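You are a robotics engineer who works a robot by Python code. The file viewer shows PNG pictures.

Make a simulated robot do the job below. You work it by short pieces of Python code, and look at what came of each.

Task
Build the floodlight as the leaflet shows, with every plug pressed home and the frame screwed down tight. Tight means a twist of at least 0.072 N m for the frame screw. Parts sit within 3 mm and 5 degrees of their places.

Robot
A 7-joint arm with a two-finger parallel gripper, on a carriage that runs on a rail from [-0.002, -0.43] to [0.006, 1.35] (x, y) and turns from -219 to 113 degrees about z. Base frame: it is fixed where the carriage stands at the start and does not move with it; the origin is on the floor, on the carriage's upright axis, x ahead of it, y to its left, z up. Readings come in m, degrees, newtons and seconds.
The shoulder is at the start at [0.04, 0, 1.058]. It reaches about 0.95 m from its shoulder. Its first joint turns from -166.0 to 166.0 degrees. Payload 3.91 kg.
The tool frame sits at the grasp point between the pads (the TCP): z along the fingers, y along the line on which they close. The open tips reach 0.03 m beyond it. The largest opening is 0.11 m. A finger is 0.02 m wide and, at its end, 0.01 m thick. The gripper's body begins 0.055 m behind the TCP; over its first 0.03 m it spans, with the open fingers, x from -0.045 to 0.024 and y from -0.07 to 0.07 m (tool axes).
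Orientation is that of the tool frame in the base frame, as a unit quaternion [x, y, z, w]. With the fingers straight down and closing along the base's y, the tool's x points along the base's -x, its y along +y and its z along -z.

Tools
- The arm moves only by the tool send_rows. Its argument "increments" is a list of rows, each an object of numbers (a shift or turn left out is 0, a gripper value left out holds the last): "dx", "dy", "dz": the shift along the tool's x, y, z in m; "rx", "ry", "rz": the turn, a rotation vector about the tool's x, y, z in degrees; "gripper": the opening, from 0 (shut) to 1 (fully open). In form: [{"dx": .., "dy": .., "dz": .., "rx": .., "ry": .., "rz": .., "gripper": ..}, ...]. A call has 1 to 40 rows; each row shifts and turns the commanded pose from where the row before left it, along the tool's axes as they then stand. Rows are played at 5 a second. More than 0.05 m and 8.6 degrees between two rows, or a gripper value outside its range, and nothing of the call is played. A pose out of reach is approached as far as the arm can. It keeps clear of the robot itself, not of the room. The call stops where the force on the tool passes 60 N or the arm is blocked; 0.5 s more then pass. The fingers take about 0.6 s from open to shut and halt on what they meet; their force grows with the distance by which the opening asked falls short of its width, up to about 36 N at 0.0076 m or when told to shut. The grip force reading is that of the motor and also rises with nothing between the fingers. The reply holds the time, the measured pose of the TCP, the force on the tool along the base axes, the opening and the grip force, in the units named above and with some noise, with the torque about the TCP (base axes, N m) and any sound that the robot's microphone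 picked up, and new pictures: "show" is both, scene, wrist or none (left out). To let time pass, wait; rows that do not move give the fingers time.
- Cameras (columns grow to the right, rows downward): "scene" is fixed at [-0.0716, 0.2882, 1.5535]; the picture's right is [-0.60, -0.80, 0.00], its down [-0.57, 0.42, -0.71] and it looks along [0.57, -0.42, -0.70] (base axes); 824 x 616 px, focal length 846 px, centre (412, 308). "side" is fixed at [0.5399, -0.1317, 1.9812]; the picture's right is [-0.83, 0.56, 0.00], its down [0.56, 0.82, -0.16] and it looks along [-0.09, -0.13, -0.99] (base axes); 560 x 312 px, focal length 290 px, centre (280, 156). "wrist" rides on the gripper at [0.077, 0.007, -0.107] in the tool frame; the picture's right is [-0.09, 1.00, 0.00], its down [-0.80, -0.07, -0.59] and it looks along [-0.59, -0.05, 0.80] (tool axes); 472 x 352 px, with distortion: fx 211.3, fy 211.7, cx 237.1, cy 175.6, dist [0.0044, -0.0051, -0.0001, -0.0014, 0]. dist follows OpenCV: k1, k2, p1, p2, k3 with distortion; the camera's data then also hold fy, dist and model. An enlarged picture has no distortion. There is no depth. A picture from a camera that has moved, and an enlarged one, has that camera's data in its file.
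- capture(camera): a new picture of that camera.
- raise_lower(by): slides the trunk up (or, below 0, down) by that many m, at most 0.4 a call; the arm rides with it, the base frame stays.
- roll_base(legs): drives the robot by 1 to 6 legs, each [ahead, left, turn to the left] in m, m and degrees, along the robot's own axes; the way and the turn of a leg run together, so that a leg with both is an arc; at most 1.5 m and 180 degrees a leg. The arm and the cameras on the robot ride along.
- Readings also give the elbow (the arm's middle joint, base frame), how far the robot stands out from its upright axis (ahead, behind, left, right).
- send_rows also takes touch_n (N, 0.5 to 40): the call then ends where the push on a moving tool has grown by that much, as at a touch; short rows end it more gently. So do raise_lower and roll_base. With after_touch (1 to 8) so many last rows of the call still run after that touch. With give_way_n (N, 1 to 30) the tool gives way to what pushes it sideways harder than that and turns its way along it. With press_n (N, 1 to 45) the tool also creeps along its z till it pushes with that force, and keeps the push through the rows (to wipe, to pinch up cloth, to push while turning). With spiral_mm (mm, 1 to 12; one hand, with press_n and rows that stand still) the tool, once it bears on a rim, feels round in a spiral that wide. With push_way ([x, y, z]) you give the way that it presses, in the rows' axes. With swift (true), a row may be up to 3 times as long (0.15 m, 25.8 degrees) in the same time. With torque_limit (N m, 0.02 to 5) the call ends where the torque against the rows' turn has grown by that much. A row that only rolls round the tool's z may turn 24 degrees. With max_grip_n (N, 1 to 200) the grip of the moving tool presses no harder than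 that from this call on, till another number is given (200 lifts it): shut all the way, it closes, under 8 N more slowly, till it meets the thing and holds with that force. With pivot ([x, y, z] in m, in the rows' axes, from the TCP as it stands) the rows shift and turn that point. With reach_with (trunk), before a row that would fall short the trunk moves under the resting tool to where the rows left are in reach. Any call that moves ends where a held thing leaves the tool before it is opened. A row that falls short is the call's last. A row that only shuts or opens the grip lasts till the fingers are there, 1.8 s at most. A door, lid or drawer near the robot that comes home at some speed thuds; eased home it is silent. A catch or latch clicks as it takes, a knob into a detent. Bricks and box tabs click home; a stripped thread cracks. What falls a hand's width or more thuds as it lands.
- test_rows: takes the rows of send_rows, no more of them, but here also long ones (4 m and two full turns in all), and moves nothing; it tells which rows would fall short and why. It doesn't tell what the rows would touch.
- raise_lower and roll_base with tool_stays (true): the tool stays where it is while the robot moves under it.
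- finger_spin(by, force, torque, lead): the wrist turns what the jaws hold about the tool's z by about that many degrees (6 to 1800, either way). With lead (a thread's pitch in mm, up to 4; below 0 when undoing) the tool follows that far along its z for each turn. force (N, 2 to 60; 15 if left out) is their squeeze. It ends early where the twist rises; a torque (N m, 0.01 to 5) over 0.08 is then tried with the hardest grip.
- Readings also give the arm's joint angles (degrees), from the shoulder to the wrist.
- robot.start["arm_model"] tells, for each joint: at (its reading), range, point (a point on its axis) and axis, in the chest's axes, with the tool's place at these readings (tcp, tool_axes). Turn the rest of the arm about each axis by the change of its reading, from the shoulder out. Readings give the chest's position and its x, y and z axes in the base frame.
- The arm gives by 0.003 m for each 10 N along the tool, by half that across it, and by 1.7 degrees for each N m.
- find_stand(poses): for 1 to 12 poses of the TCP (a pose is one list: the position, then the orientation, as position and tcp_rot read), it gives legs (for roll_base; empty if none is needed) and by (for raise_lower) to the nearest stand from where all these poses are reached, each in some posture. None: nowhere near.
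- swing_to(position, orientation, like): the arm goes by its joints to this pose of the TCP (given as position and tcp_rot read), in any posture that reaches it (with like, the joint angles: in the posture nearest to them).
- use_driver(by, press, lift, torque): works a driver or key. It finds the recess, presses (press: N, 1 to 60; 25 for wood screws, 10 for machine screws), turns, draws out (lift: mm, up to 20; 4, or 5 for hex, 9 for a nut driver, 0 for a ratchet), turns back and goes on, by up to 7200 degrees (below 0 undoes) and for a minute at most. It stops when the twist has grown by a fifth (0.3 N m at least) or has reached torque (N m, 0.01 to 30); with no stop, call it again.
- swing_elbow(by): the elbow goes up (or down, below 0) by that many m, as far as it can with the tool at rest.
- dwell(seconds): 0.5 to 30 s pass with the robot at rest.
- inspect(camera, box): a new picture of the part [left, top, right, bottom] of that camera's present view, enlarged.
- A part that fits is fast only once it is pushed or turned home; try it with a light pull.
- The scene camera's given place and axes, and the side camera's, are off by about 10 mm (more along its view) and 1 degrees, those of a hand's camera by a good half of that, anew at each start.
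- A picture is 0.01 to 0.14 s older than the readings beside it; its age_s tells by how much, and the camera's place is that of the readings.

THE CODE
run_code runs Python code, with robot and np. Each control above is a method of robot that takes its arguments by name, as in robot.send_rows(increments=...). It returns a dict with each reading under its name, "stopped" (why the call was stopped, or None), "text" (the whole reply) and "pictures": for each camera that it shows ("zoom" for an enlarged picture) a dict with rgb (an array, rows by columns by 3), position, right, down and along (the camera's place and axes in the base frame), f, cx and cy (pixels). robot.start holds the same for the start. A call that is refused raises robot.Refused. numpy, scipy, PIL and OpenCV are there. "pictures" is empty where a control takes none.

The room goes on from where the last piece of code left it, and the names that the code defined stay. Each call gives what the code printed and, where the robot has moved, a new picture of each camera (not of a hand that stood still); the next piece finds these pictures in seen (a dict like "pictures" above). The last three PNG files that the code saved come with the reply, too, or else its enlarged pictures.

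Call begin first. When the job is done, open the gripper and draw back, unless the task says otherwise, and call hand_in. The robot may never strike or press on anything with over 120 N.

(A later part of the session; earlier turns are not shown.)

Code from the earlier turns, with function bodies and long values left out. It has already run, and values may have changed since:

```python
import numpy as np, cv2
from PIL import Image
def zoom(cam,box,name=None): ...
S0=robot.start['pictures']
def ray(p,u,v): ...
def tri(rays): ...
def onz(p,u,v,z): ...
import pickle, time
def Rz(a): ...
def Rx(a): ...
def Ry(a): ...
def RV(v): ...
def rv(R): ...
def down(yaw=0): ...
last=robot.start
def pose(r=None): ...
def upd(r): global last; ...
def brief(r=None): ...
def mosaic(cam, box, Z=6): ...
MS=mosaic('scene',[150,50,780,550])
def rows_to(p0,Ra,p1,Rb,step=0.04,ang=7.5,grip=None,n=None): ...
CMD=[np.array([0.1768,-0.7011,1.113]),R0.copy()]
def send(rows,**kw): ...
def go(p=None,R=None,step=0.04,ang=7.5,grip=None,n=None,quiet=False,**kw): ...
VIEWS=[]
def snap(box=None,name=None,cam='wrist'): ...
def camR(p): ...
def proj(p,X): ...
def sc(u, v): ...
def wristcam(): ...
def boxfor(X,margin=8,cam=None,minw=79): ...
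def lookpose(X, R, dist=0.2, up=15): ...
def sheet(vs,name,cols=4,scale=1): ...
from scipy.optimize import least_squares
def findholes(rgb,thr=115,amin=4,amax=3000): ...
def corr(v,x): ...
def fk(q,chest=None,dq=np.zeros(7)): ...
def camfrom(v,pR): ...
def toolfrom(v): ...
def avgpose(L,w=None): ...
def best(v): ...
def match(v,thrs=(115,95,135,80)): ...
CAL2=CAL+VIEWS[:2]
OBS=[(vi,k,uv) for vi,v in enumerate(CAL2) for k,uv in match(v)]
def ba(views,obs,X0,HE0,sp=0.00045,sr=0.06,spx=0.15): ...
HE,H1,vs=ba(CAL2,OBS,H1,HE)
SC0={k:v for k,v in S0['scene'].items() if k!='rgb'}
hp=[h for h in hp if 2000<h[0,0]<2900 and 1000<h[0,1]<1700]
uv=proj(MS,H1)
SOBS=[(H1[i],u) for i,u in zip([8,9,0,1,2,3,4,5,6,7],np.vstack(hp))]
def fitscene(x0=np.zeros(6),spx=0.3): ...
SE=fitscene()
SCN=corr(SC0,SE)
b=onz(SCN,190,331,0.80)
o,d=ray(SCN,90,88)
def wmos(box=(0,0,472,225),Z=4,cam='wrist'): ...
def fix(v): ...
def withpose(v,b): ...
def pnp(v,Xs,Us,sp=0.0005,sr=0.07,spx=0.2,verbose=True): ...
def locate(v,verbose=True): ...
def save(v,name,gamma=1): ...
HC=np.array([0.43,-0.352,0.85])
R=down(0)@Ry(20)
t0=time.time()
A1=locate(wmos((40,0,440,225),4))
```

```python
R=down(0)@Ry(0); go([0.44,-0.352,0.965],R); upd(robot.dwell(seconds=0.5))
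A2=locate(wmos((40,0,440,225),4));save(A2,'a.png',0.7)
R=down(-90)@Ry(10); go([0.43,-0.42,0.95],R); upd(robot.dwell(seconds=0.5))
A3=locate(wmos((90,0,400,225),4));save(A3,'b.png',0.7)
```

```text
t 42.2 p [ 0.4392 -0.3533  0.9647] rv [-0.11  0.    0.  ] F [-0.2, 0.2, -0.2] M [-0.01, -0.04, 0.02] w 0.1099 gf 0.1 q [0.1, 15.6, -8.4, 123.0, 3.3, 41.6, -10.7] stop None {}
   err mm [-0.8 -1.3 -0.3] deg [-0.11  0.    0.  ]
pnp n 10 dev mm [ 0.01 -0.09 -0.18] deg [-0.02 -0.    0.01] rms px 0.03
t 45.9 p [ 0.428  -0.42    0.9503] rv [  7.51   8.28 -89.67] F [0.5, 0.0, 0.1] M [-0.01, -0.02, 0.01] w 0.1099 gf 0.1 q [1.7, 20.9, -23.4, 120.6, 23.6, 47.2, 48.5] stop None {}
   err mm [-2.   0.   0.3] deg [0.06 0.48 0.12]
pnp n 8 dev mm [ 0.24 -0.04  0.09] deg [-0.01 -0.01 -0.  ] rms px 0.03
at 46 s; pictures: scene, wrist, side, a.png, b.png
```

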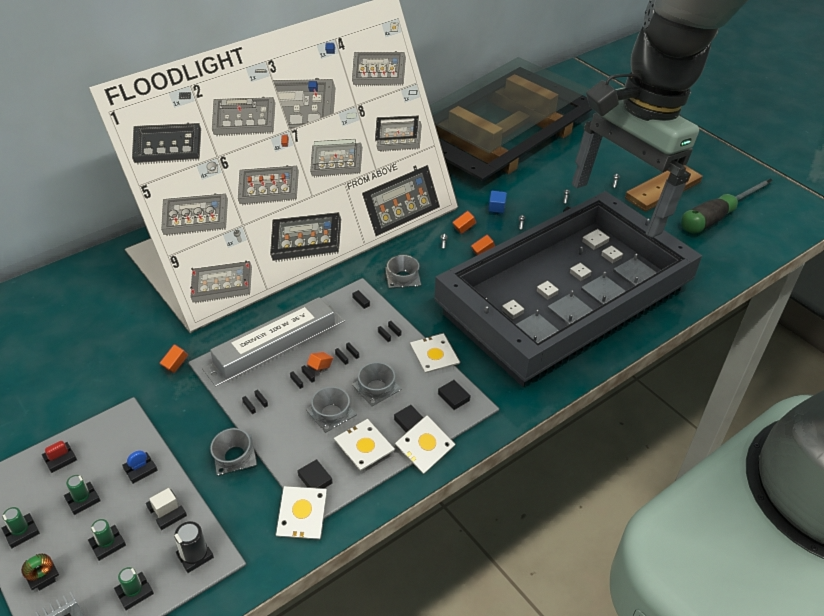

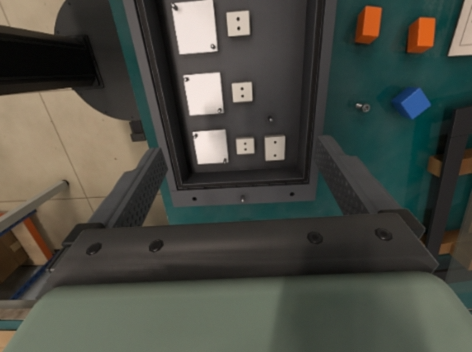

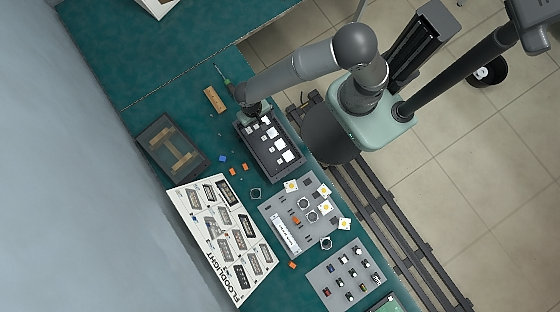

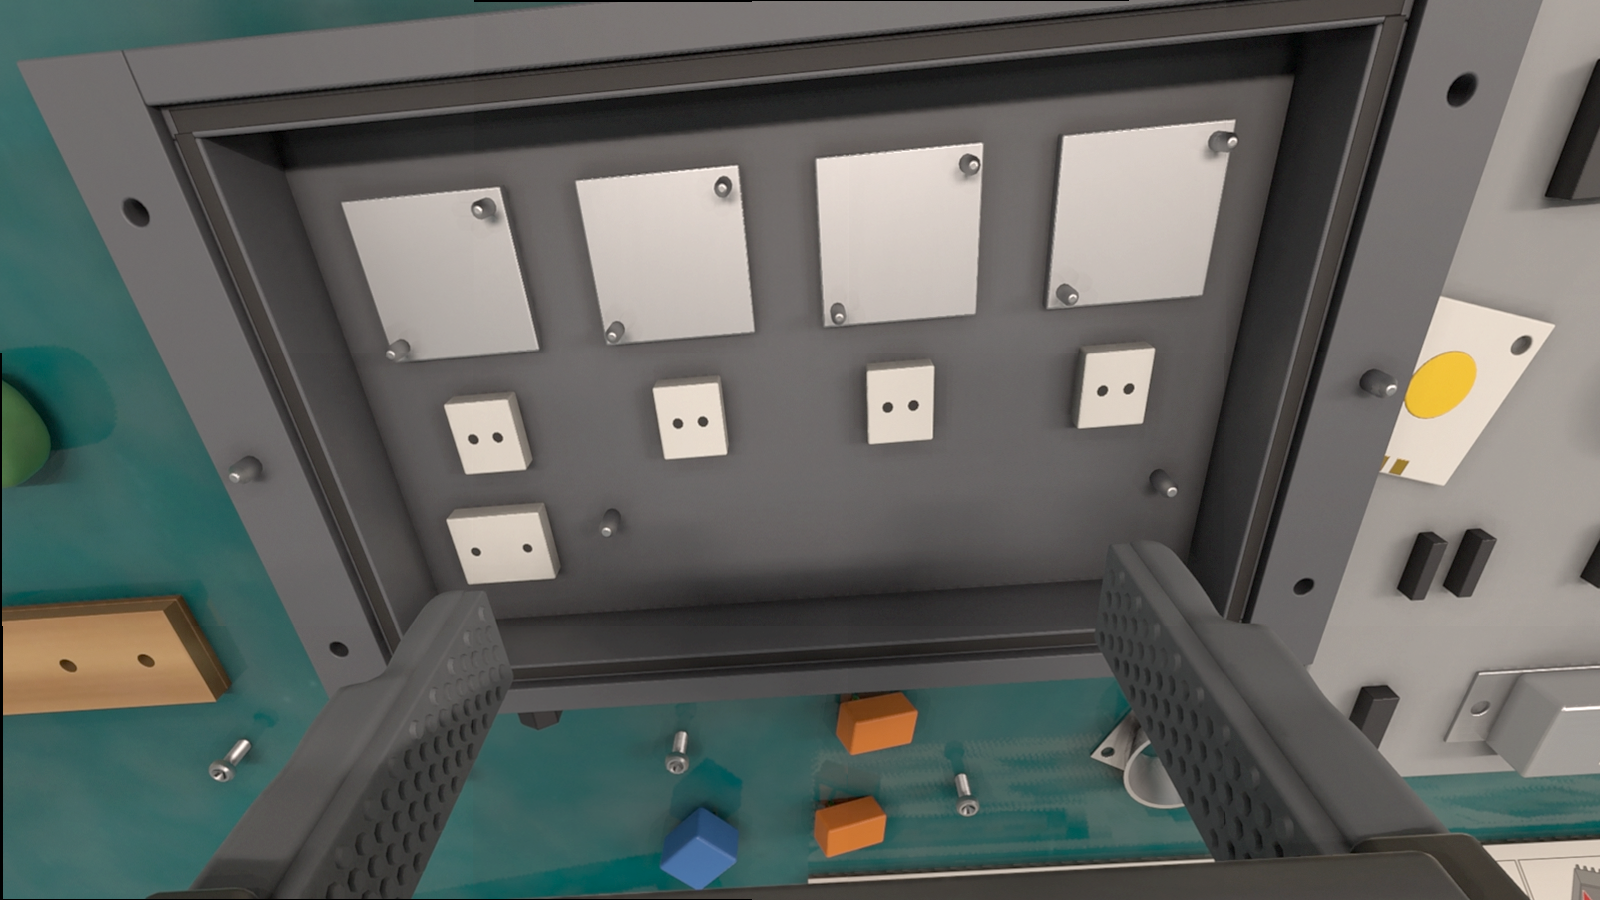

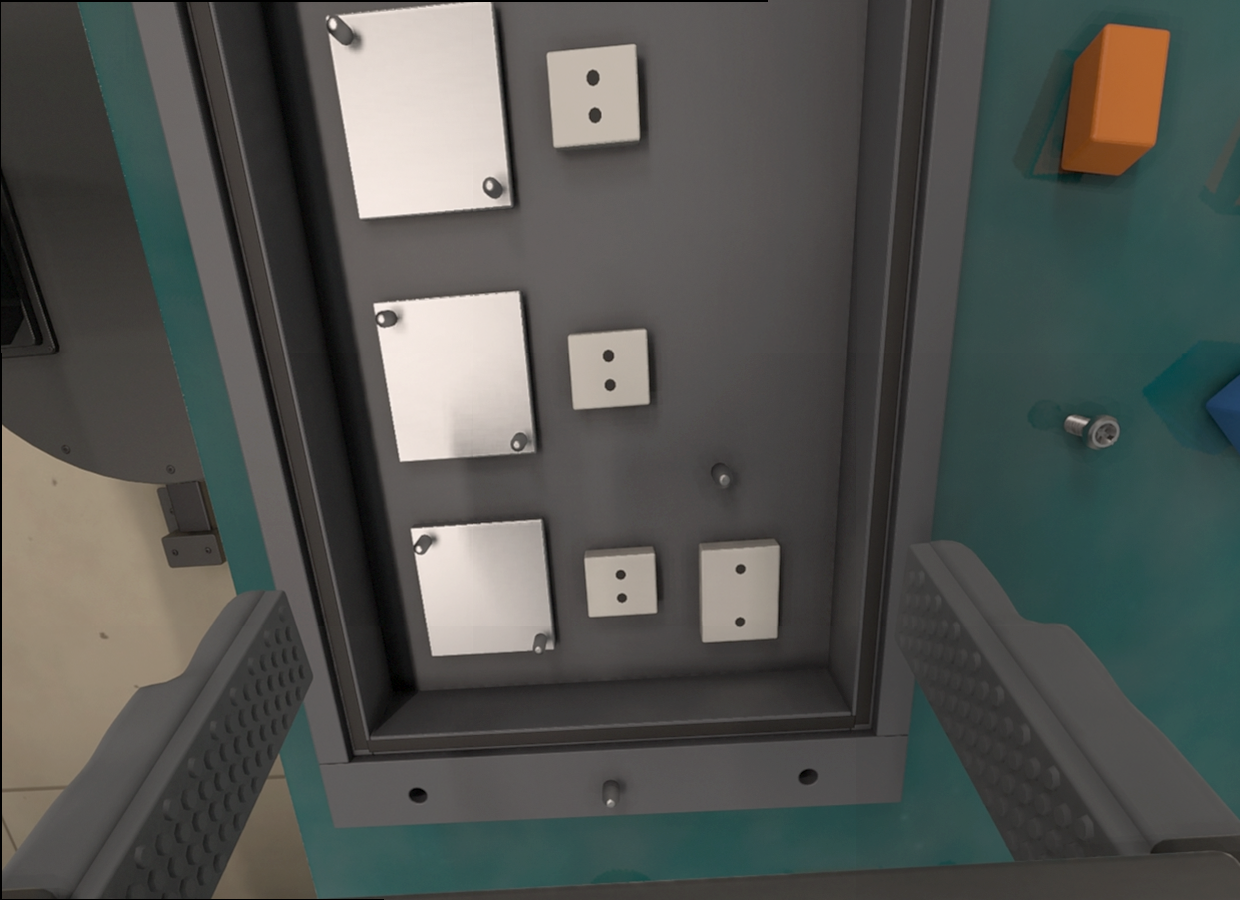

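```python
def T(*obs):
    X,e=tri([ray(v,*u) for v,u in obs]); return X,e
hy=np.degrees(np.arctan2(-(H1[7,0]-H1[0,0]),H1[7,1]-H1[0,1]));print('housing yaw',hy)
HR=Rz(hy); HO=np.r_[H1[:8].mean(0)[:2],0]
def toH(X): return (np.array(X)-HO)@HR
def frH(x): return np.array(x)@HR.T+HO
F={}
def show(n,*obs):
    X,e=T(*obs);F[n]=X;print(n,X,(toH(X)*1e3).round(1),(np.array(e)*1e3).round(1));return X
show('p1a',(A1,(414,435)),(A2,(391,355)),(A3,(539,650)))
show('p1b',(A1,(512,305)),(A2,(477,209)),(A3,(419,547)))
show('p2a',(A1,(623,419)),(A2,(611,338)),(A3,(518,444)))
show('p2b',(A1,(733,287)),(A2,(722,188)),(A3,(381,318)))
show('p3a',(A1,(838,402)),(A2,(839,318)),(A3,(490,186)))
show('p3b',(A1,(960,267)),(A2,(974,165)),(A3,(332,22)))
show('p4a',(A1,(1061,384)),(A2,(1073,298)))
show('p4b',(A1,(1192,247)),(A2,(1232,141)))
show('d1',(A1,(605,618)),(A2,(606,531)),(A3,(724,482)))
print('d2',toH(onz(A2,1173,491,F['d1'][2]))*1e3)
show('r1',(A1,(238,523)),(A2,(235,477)),(A3,(610,802)))
show('r2',(A1,(1387,439)),(A2,(1391,390)))
show('s1',(A1,(203,283)),(A2,(135,212)),(A3,(418,795)))
show('s2',(A2,(338,649)),(A3,(808,776)))
show('s3',(A1,(1393,178)),(A2,(1462,89)))
show('s4',(A1,(1337,665)),(A2,(1303,586)))
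show('pad1c',(A1,(393,308)),(A2,(342,202)),(A3,(431,656)))
show('pad1d',(A1,(555,439)),(A2,(539,350)),(A3,(541,519)))
show('outer',(A1,(133,161)),(A2,(17,62)),(A3,(335,828)))
show('rim in',(A1,(233,194)),(A2,(145,105)),(A3,(351,763)))
show('ledge in',(A1,(270,225)),(A2,(192,134)),(A3,(370,737)))
show('floor',(A1,(346,253)),(A2,(283,132)),(A3,(413,690)))
show('sock',(A1,(459,489)),(A2,(445,404)),(A3,(588,617)))
print((toH(H1)*1e3).round(2))
```

```text
housing yaw -0.3043232451843152
p1a [ 0.4092 -0.4542  0.8415] [ -24.8 -102.8  841.5] [0.1 0.1 0.1]
p1b [ 0.3791 -0.4221  0.8408] [-55.  -70.8 840.8] [0.  0.3 0.3]
p2a [ 0.4096 -0.3963  0.8423] [-24.7 -44.8 842.3] [0.2 0.1 0.3]
p2b [ 0.3796 -0.364   0.8414] [-54.9 -12.7 841.4] [0.1 0.1 0.1]
p3a [ 0.4097 -0.3386  0.8419] [-24.9  12.9 841.9] [0.2 0.2 0.1]
p3b [ 0.3798 -0.3061  0.8418] [-55.   45.2 841.8] [0.1 0.  0. ]
p4a [ 0.4098 -0.2806  0.8424] [-25.1  70.8 842.4] [0. 0.]
p4b [ 0.38   -0.2485  0.8414] [-55.1 102.8 841.4] [0.1 0.1]
d1 [ 0.4633 -0.4099  0.8387] [ 29.1 -58.2 838.7] [0.3 0.1 0.5]
d2 [ 29.2403 106.6228 838.6694]
r1 [ 0.4278 -0.4889  0.8708] [  -6.1 -137.3  870.8] [0.2 0.1 0.1]
r2 [ 0.429  -0.2145  0.8716] [ -6.2 137.1 871.6] [0. 0.]
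s1 [ 0.372  -0.4891  0.8615] [ -61.9 -137.8  861.5] [0.  0.  0.1]
s2 [ 0.4838 -0.4897  0.8615] [  50.  -137.8  861.5] [0.1 0.1]
s3 [ 0.3733 -0.2134  0.8614] [-62.  137.9 861.4] [0.1 0.1]
s4 [ 0.4849 -0.2144  0.862 ] [ 49.7 137.4 862. ] [0. 0.]
pad1c [ 0.3756 -0.4574  0.833 ] [ -58.4 -106.1  833. ] [0.2 0.1 0.3]
pad1d [ 0.4129 -0.4181  0.8336] [-21.3 -66.6 833.6] [0.1 0.  0.1]
outer [ 0.3453 -0.4989  0.8612] [ -88.5 -147.8  861.2] [0.1 0.1 0.3]
rim in [ 0.354  -0.4777  0.8603] [ -79.9 -126.5  860.3] [0.3 0.1 0.2]
ledge in [ 0.3596 -0.4726  0.8561] [ -74.3 -121.4  856.1] [0.1 0.4 0.5]
floor [ 0.3601 -0.4761  0.8143] [ -73.8 -124.9  814.3] [3.1 1.4 2.7]
sock [ 0.4241 -0.4469  0.8358] [ -9.9 -95.4 835.8] [0.1 0.3 0.3]
[[ -0.   -90.3  836.04]
 [  0.   -83.31 836.03]
 [  0.   -32.42 836.04]
 [  0.   -25.44 836.03]
 [ -0.    25.44 836.04]
 [  0.    32.43 836.03]
 [  0.    83.3  836.03]
 [ -0.    90.29 836.03]
 [ 33.93 -99.78 836.06]
 [ 33.93 -83.81 836.05]]
at 46 s; pictures: none, as the robot has not moved
```

```python
def toolcam(v):
    # the picture's camera expressed in the tool frame
    return withpose(v,(np.zeros(3),np.eye(3)))
tc=toolcam(A1)
print(proj(tc,[[.01,-.055,.03],[-.01,-.055,.03],[.01,.055,.03],[-.01,.055,.03]]))
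HN=np.array([[0,c+s_,0] for c in(-87,-29,29,87) for s_ in(-3.5,3.5)]+[[34,-100,0],[34,-84,0]])*1e-3
def ba2(views,obs,HE0,sp=0.00045,sr=0.06,spx=0.05):
    B=[best(v) for v in views];n=len(views)
    def unpack(x):
        d=x[10:].reshape(-1,6)
        return [corr(camfrom(v,(b[0]+e[:3],RV(e[3:])@b[1])),x[:6]) for v,b,e in zip(views,B,d)],HN@Rz(x[9]).T+x[6:9],d
    by=[([k for i,k,_ in obs if i==vi],np.array([u for i,_,u in obs if i==vi])) for vi in range(n)]
    def res(x):
        vs,X,d=unpack(x)
        return np.concatenate([((proj(vs[i],X[ks])-us)/spx).ravel() for i,(ks,us) in enumerate(by) if len(ks)]+[(d[:,:3]/sp).ravel(),(d[:,3:]/sr).ravel()])
    s=least_squares(res,np.r_[HE0,HO[:2],0.836,hy,np.zeros(6*n)],loss='soft_l1',f_scale=2,x_scale=np.r_[[1e-3]*3,[.1]*3,[1e-3]*3,.1,([1e-3]*3+[.1]*3)*n])
    cov=np.linalg.inv(s.jac.T@s.jac)
    vs,X,d=unpack(s.x)
    print('HE',s.x[:10],'sd',np.sqrt(np.diag(cov))[:10]);print('px rms',np.sqrt((s.fun[:2*len(obs)]**2).mean())*spx,'dev',d.std(0))
    return s.x[:10],X,vs
x10,H2,_=ba2(CAL2,OBS,HE)
def draw(v,polys,name=None,col=(255,0,0),crop=None,scale=1,gamma=0.7,img=None):
    a=(255*(v['rgb']/255.)**gamma).astype(np.uint8) if img is None else img
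    o=np.zeros(2)
    if crop is not None:
        crop=[int(max(0,c)) for c in crop]; a=a[crop[1]:crop[3],crop[0]:crop[2]];o=np.array(crop[:2],float)
    a=np.ascontiguousarray(cv2.resize(a,None,fx=scale,fy=scale,interpolation=cv2.INTER_CUBIC))
    for P in polys:
        uv=((proj(v,P)-o+0.5)*scale-0.5)
        if len(uv)==1: cv2.drawMarker(a,tuple(int(round(t)) for t in uv[0]),col,cv2.MARKER_CROSS,9,1)
        else: cv2.polylines(a,[np.round(uv*16).astype(np.int32)],False,col,1,cv2.LINE_AA,4)
    if name: Image.fromarray(a).save(name)
    return a
def rect(c,hx,hy_,R=np.eye(3)): return np.array([[hx,hy_,0],[-hx,hy_,0],[-hx,-hy_,0],[hx,-hy_,0],[hx,hy_,0]])@R.T+np.array(c)
def circ(c,r,R=np.eye(3),n=48):
    t=np.linspace(0,2*np.pi,n+1);return np.c_[r*np.cos(t),r*np.sin(t),0*t]@R.T+np.array(c)
fp=lambda y:np.array([[.01,y,-.03],[.01,y,.03],[-.01,y,.03],[-.01,y,-.03]])
HE_old=HE.copy();HE=x10[:6]
draw(toolcam(A1),[fp(.055),fp(-.055)],'a.png',crop=(200,500,1450,900),gamma=0.5);
```

```text
[[ 485.9159  586.8588]
 [ 516.102   677.6242]
 [1104.3995  541.596 ]
 [1089.637   638.9235]]
HE [-0.0012 -0.0019 -0.0003  0.0973  0.1015 -0.3479  0.4345 -0.3516  0.8361 -0.234 ] sd [0.0002 0.0004 0.0005 0.0243 0.0677 0.1006 0.0001 0.0001 0.0006 0.1179]
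px rms 0.02075735895305098 dev [0.0002 0.0003 0.0002 0.02   0.0194 0.0341]
at 46 s; pictures: a.png
```

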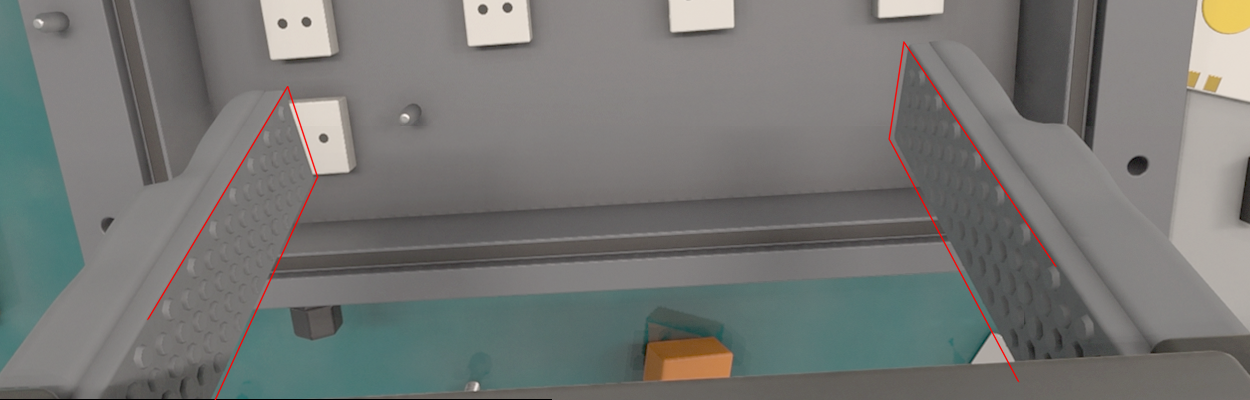

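```python
H1=H2.copy();HO=np.r_[x10[6:8],0];hy=x10[9];HR=Rz(hy);ZS=x10[8]
A1,A2,A3=[locate(fix(v['raw'])) for v in(A1,A2,A3)]
def settle(t=0.5): upd(robot.dwell(seconds=t))
go([0.45,-0.30,0.98],down(0),quiet=True)
R=down(0)@Ry(10); go([0.45,-0.07,0.93],R); settle()
B1=wmos((20,0,460,225),4);save(B1,'a.png',0.8)
go([0.58,-0.02,0.93],down(0)); settle()
B2=wmos((20,0,460,225),4);save(B2,'b.png',0.8)
go([0.45,0.06,0.93],down(0)@Ry(10)); settle()
B3=wmos((20,0,460,225),4);save(B3,'c.png',0.8)
```

```text
pnp n 8 dev mm [-0.21 -0.14  0.19] deg [ 0.    0.01 -0.01] rms px 0.03
pnp n 10 dev mm [-0.02 -0.06 -0.16] deg [-0.02  0.    0.01] rms px 0.02
pnp n 8 dev mm [ 0.22 -0.17  0.04] deg [-0.01 -0.   -0.  ] rms px 0.03
t 51.3 p [ 0.4506 -0.0687  0.9308] rv [-0.34 10.21 -0.23] F [0.6, -0.5, -0.6] M [-0.01, -0.04, -0.02] w 0.1099 gf 0.0 q [-27.5, 30.7, -0.5, 105.3, 5.9, 53.3, 23.4] stop None {}
   err mm [0.6 1.3 0.8] deg [-0.36  0.21 -0.2 ]
t 53.1 p [ 0.58   -0.023   0.9292] rv [-0.11  0.34 -0.11] F [-0.5, -0.6, 0.0] M [0.01, -0.02, -0.04] w 0.1099 gf 0.2 q [-28.8, 43.9, -2.8, 80.7, 2.2, 55.8, 25.7] stop None {}
   err mm [ 0.  -3.  -0.8] deg [-0.11  0.34 -0.11]
t 54.9 p [0.4515 0.0568 0.9287] rv [-0.11 10.1  -0.34] F [-0.3, -0.1, -0.3] M [-0.01, -0.01, -0.02] w 0.1099 gf 0.0 q [-37.5, 39.2, 1.4, 89.8, 6.3, 59.1, 35.3] stop None {}
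   err mm [ 1.5 -3.2 -1.3] deg [-0.14  0.1  -0.33]
at 55 s; pictures: scene, wrist, side, a.png, b.png, c.png
```

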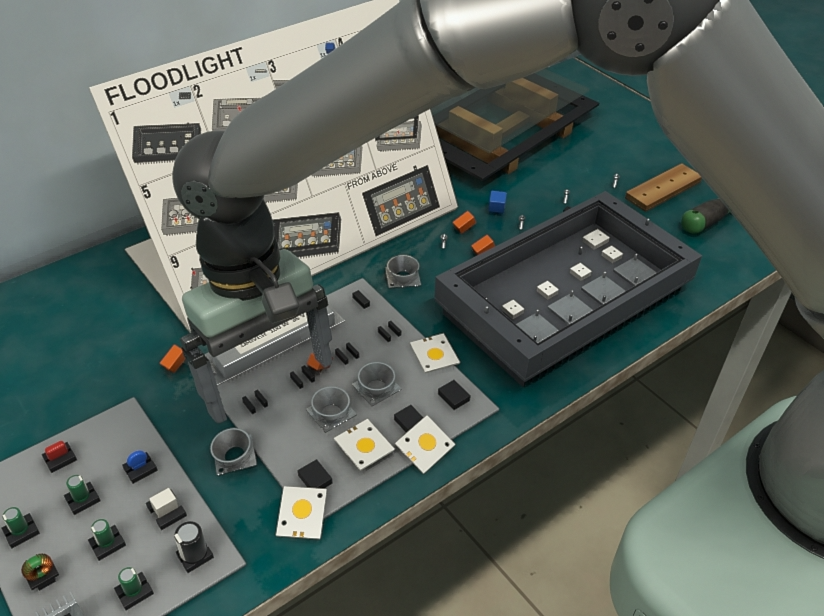

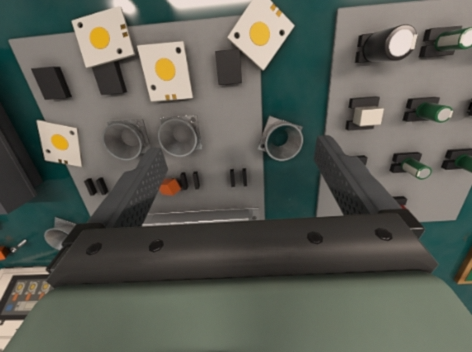

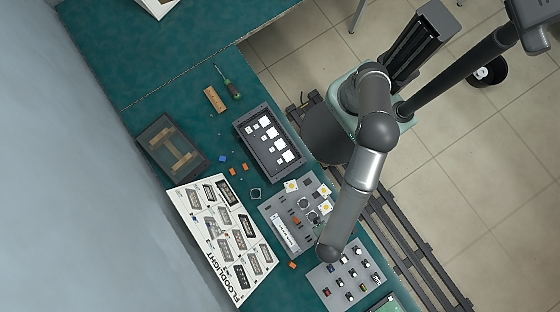

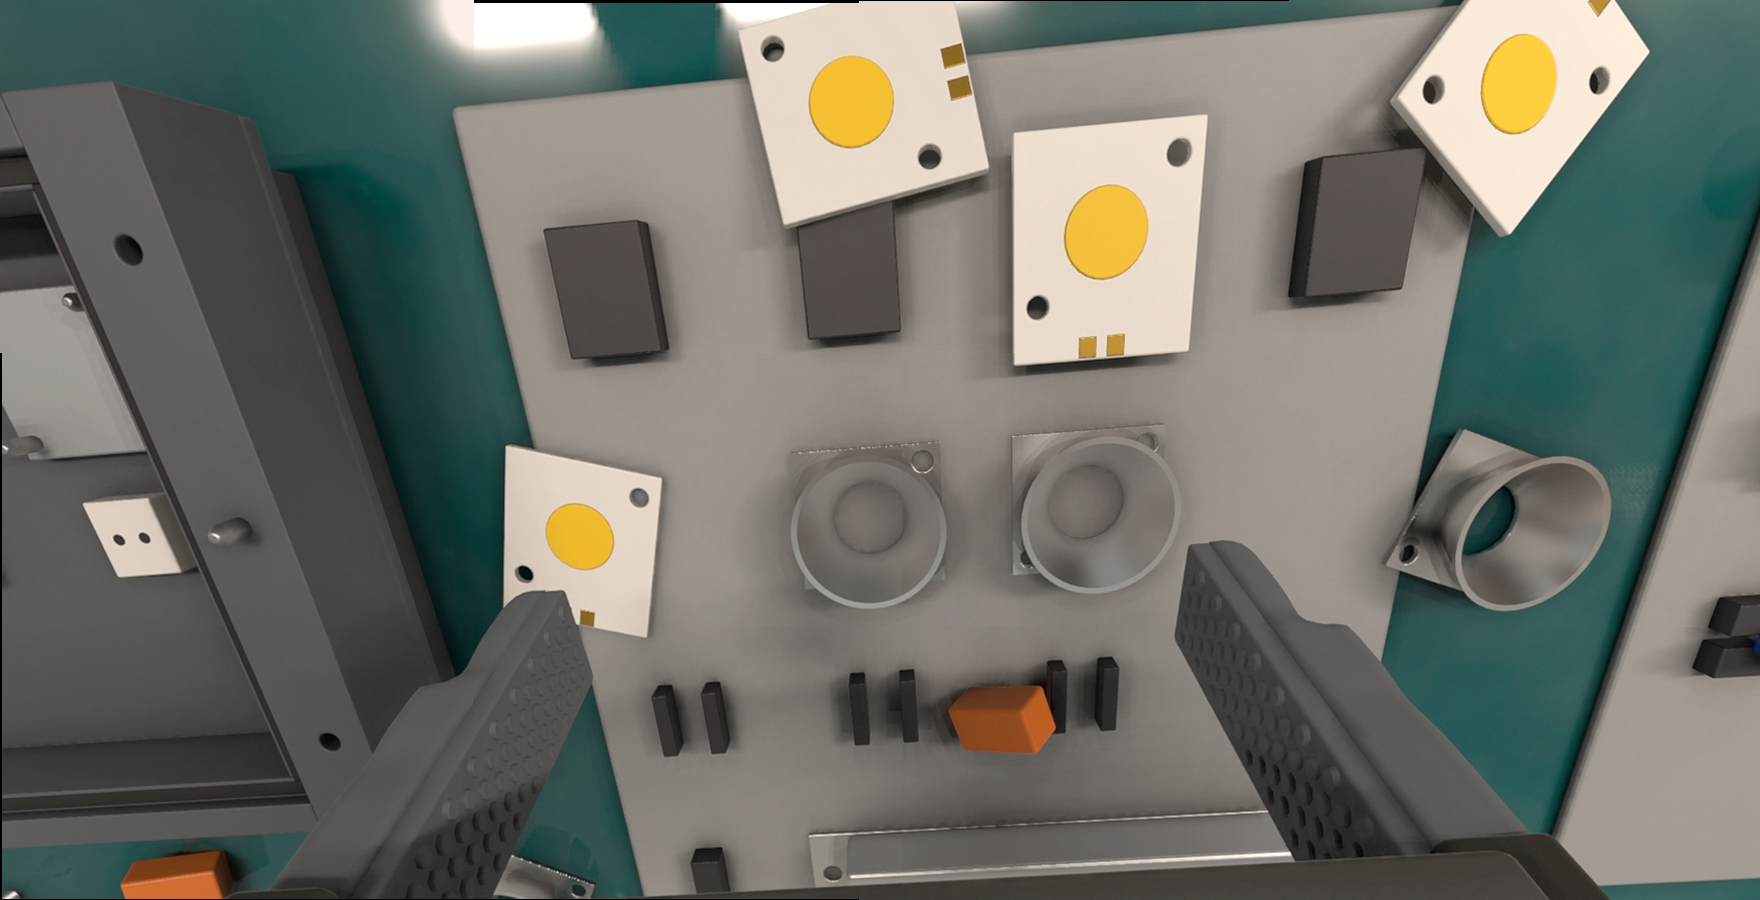

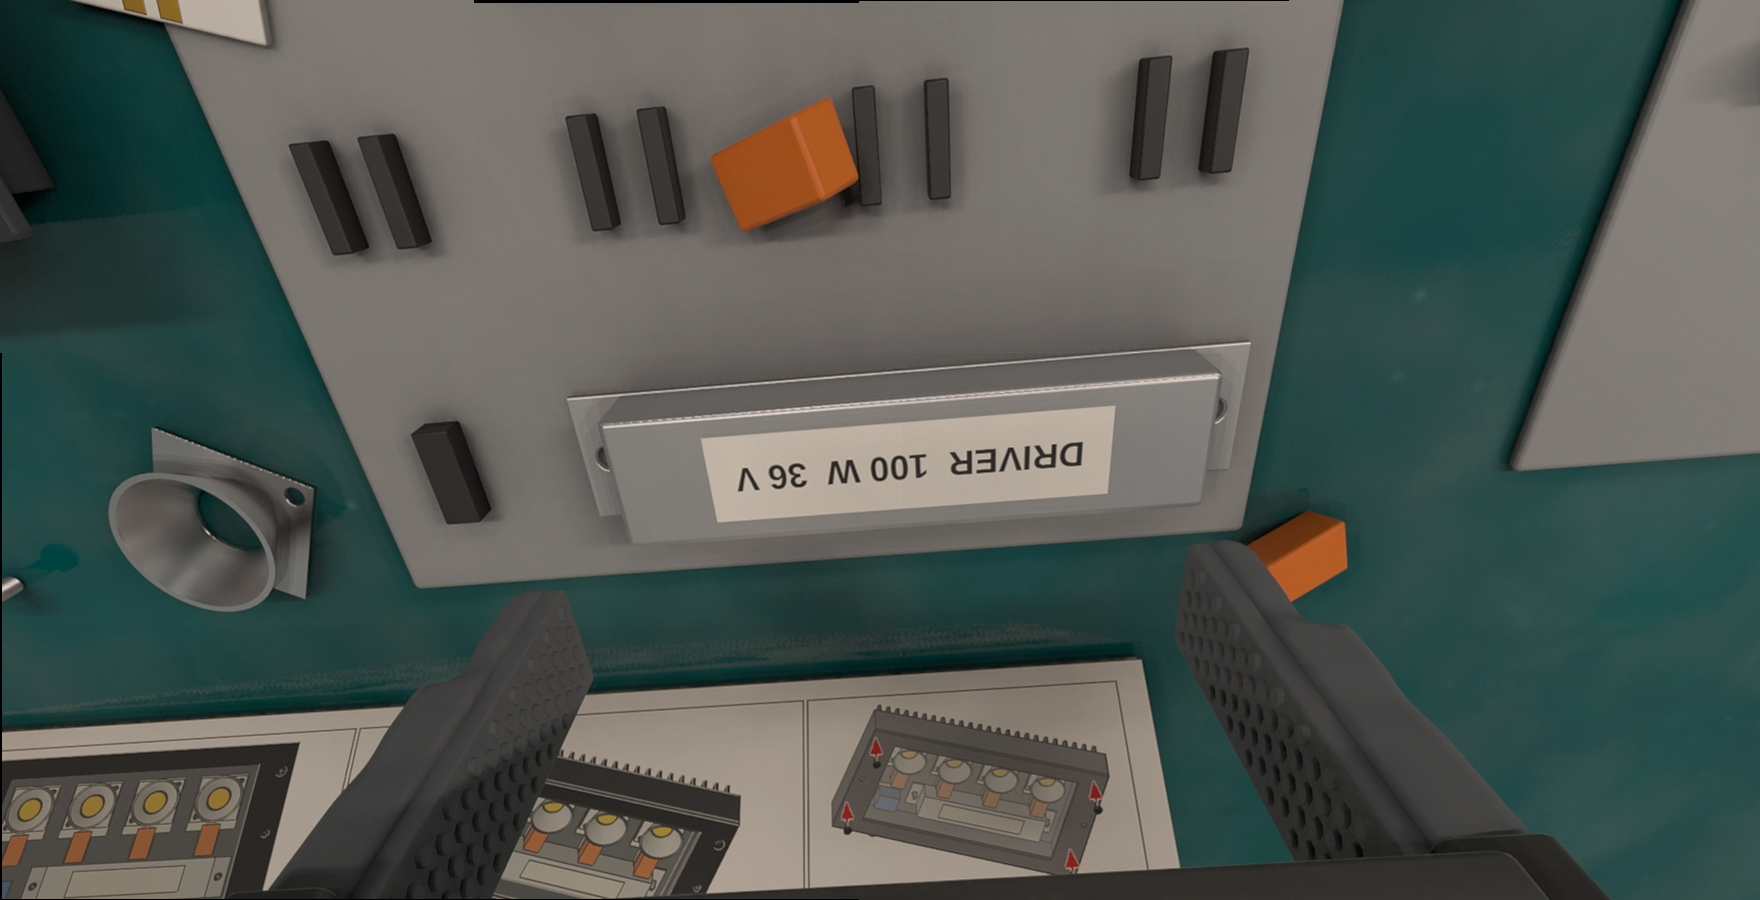

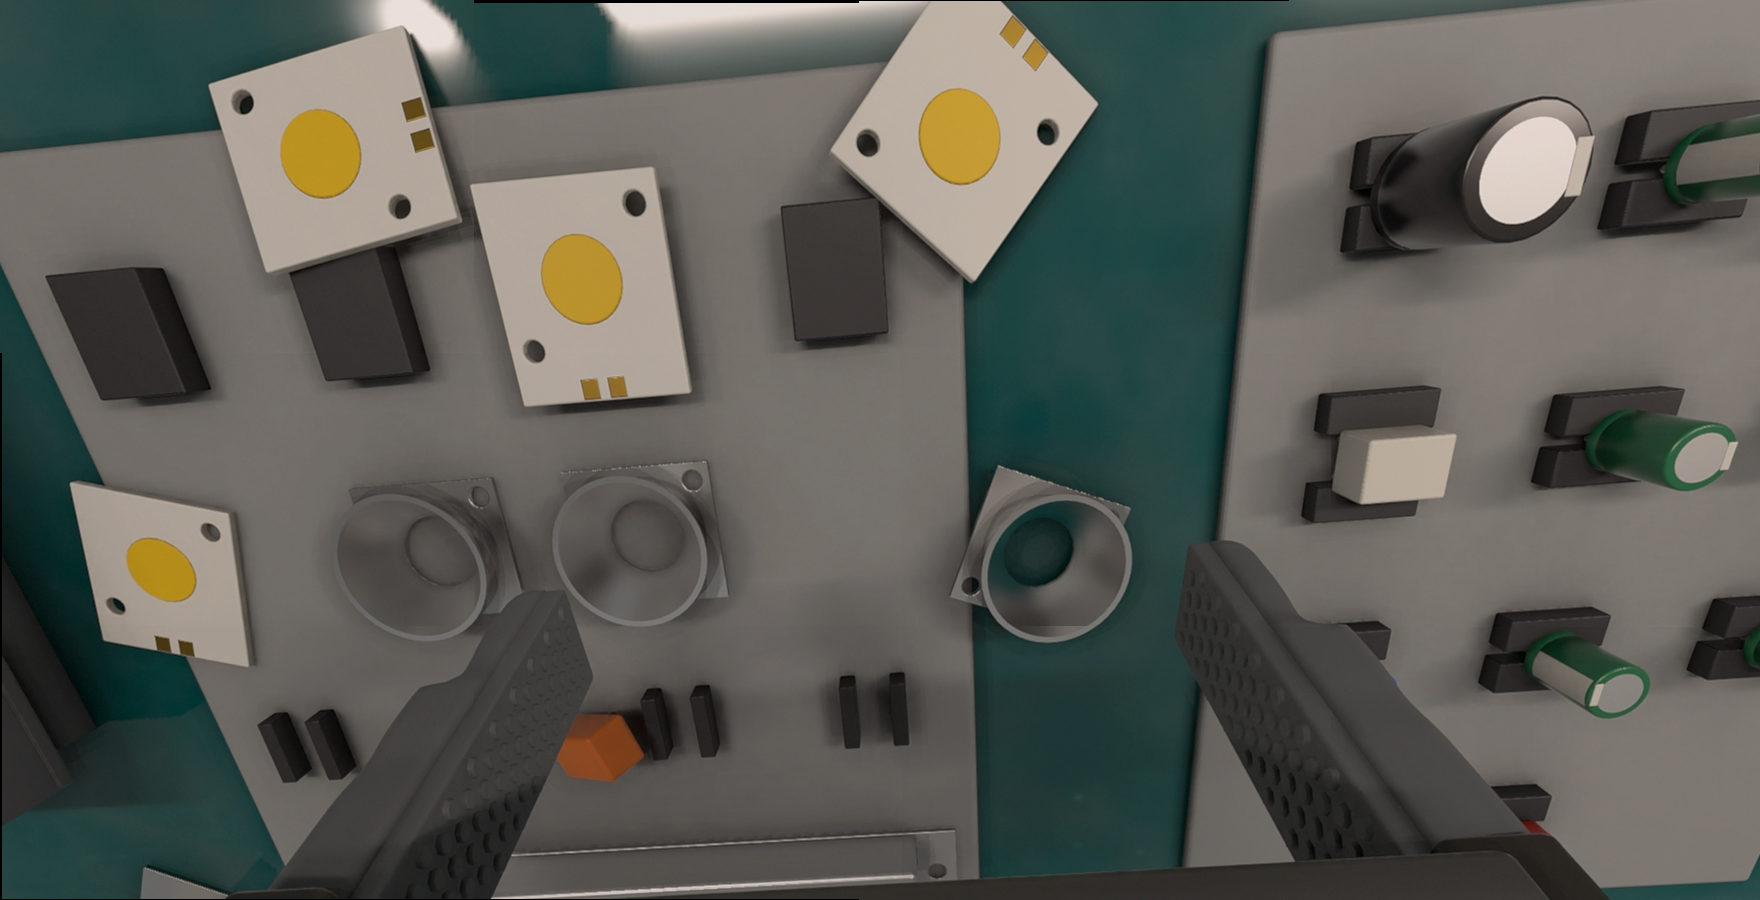

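```python
def sh(n,*obs):
    X,e=T(*obs);F[n]=X;print(n,X,(np.array(e)*1e3).round(1));return X
for n,a,b in [('c0',(1014,132),(471,185)),('c1',(1208,114),(654,167)),('c2',(1190,351),(690,393)),('c3',(1015,365),(525,406)),('ch1',(1179,152),(634,202)),('ch2',(1037,307),(534,351)),('cd',(1106,231),(582,279)),
 ('a0',(506,445),(70,481)),('a1',(662,477),(231,513)),('a2',(648,637),(250,666)),('ah1',(639,497),(210,532)),('ah2',(524,573),(115,605)),('ad',(579,536),(161,569)),
 ('b1',(739,30),(208,86)),('b2',(784,224),(268,272)),('b3',(988,167),(458,217)),('bh1',(773,48),(242,102)),('bh2',(930,156),(399,206)),('bd',(851,101),(321,153)),
 ('d1',(1394,100),(831,151)),('d2',(1507,236),(973,282)),('d3',(1649,51),(1098,103)),('dh1',(1433,89),(868,142)),('dh2',(1599,80),(1047,131)),('dd',(1519,83),(959,136)),
 ('blk',(545,229),(47,276)),('blk2',(1306,161),(781,207)),('blk3',(1402,289),(887,332)),
 ('r1c',(939,441),(493,477)),('r1d',(789,452),(349,489)),('r1h',(922,461),(479,497)),('r1top',(869,534),(412,566)),('r2c',(1163,423),(707,461)),('r2d',(1012,435),(561,471)),('r2top',(1101,514),(630,550)),('r3c',(1463,429),(999,466)),('r3d',(1385,565),(950,596)),('r3h',(1409,549),(971,586)),('r3top',(1532,534),(1057,568))]:
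    sh(n,(B1,a),(B3,b))
MSc=corr(MS,SE)
def crop(v,X,half,name=None,scale=1,gamma=0.8,polys=()):
    u=proj(v,X)[0]; c=(u[0]-half,u[1]-half,u[0]+half,u[1]+half)
    print('crop origin',int(max(0,c[0])),int(max(0,c[1])),'scale',scale)
    return draw(v,polys,name,crop=c,scale=scale,gamma=gamma)
crop(MSc,F['cd'],700,'a.png',polys=[F[k][None] for k in F if k[0] in 'abcd']);
```

```text
c0 [ 0.3631 -0.032   0.8183] [0. 0.]
c1 [0.3632 0.0115 0.8181] [0.1 0.1]
c2 [0.4128 0.0114 0.819 ] [0.1 0.1]
c3 [ 0.4125 -0.0321  0.8185] [0.2 0.2]
ch1 [0.3699 0.0055 0.8184] [0.2 0.2]
ch2 [ 0.3997 -0.0266  0.818 ] [0.1 0.1]
cd [ 0.3846 -0.0104  0.8185] [0. 0.]
a0 [ 0.4229 -0.1721  0.808 ] [0.2 0.2]
a1 [ 0.4355 -0.1305  0.8068] [0. 0.]
a2 [ 0.4827 -0.1437  0.8081] [0.2 0.2]
ah1 [ 0.4401 -0.1377  0.8084] [0. 0.]
ah2 [ 0.4597 -0.1766  0.8084] [0.1 0.1]
ad [ 0.45   -0.1577  0.8079] [0.1 0.1]
b1 [ 0.3366 -0.0933  0.807 ] [0.1 0.1]
b2 [ 0.3768 -0.0866  0.8191] [0.1 0.1]
b3 [ 0.3691 -0.0378  0.8164] [0.1 0.1]
bh1 [ 0.3407 -0.0858  0.808 ] [0. 0.]
bh2 [ 0.3657 -0.0512  0.8165] [0.1 0.1]
bd [ 0.3529 -0.0687  0.8117] [0.1 0.1]
d1 [0.3638 0.0527 0.8176] [0.3 0.3]
d2 [0.3934 0.0844 0.8173] [0.2 0.2]
d3 [0.3577 0.1163 0.8035] [0.2 0.2]
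dh1 [0.3626 0.0613 0.8168] [0.2 0.2]
dh2 [0.3629 0.1036 0.8077] [0.2 0.2]
dd [0.3626 0.0824 0.8128] [0.1 0.1]
blk [ 0.3727 -0.1455  0.815 ] [0. 0.]
blk2 [0.3732 0.0389 0.8083] [0.4 0.4]
blk3 [0.4029 0.0627 0.8159] [0.3 0.3]
r1c [ 0.4317 -0.0516  0.8059] [0.2 0.2]
r1d [ 0.4315 -0.0936  0.8066] [0. 0.]
r1h [ 0.4367 -0.0566  0.8071] [0.1 0.1]
r1top [ 0.4512 -0.0724  0.8238] [0.6 0.6]
r2c [0.432  0.0099 0.8056] [0. 0.]
r2d [ 0.4315 -0.0315  0.8067] [0.2 0.2]
r2top [ 0.4507 -0.0106  0.8251] [0.2 0.2]
r3c [0.44   0.0914 0.8055] [0.1 0.1]
r3d [0.4765 0.0761 0.8078] [0.3 0.3]
r3h [0.4731 0.0824 0.8075] [0.5 0.5]
r3top [0.4655 0.1048 0.8226] [0.3 0.3]
crop origin 593 1672 scale 1
at 55 s; pictures: a.png
```

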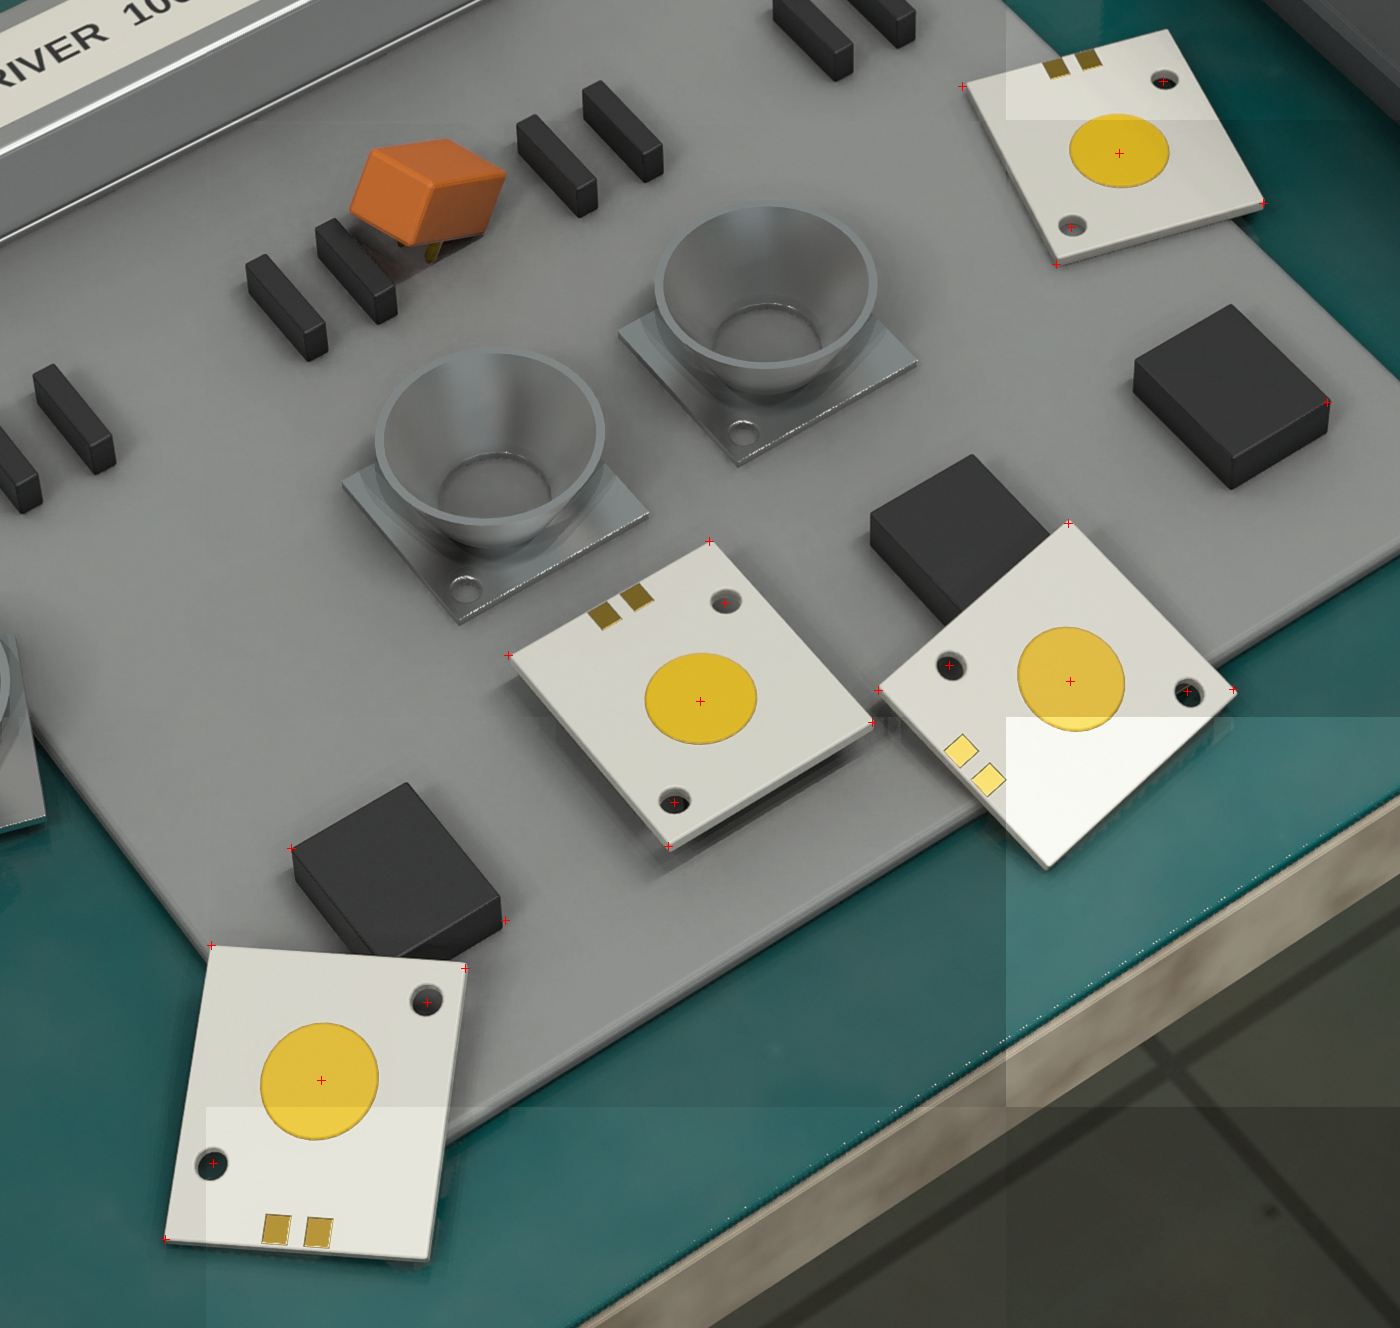

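```python
go([0.45,-0.2,0.98],down(0),quiet=True)
go([0.60,-0.36,0.95],down(0)); settle()
C1=wmos((60,0,420,225),4);save(C1,'a.png',0.8)
go([0.60,-0.56,0.99],down(0)@Ry(-10)); settle()
C2=wmos((20,0,460,225),4);save(C2,'b.png',0.7)
go([0.49,-0.66,0.95],down(0)@Ry(10)); settle()
C3=wmos((20,0,460,225),4);save(C3,'c.png',0.8)
```

```text
t 59.4 p [ 0.6019 -0.3604  0.9486] rv [ 0.    0.46 -0.11] F [-0.7, 0.7, -0.2] M [-0.03, 0.01, 0.0] w 0.1099 gf 0.0 q [1.3, 36.9, -7.0, 90.4, 5.2, 53.5, -10.0] stop None {}
   err mm [ 1.9 -0.4 -1.4] deg [ 0.    0.46 -0.11]
t 61.6 p [ 0.6007 -0.5576  0.9886] rv [ 0.   -9.87  0.  ] F [0.1, -0.1, 0.4] M [-0.01, 0.01, 0.03] w 0.1099 gf 0.0 q [22.7, 36.7, -5.3, 83.7, 9.8, 51.1, -32.4] stop None {}
   err mm [ 0.7  2.4 -1.4] deg [0.   0.13 0.  ]
t 63.4 p [ 0.4898 -0.6578  0.9486] rv [ 0.   10.1   0.23] F [0.1, -0.2, -1.1] M [0.01, -0.02, 0.04] w 0.1099 gf 0.1 q [28.5, 42.6, -12.4, 80.9, 2.3, 65.1, -39.5] stop None {}
   err mm [-0.2  2.2 -1.4] deg [0.02 0.1  0.23]
at 64 s; pictures: scene, wrist, side, a.png, b.png, c.png
```

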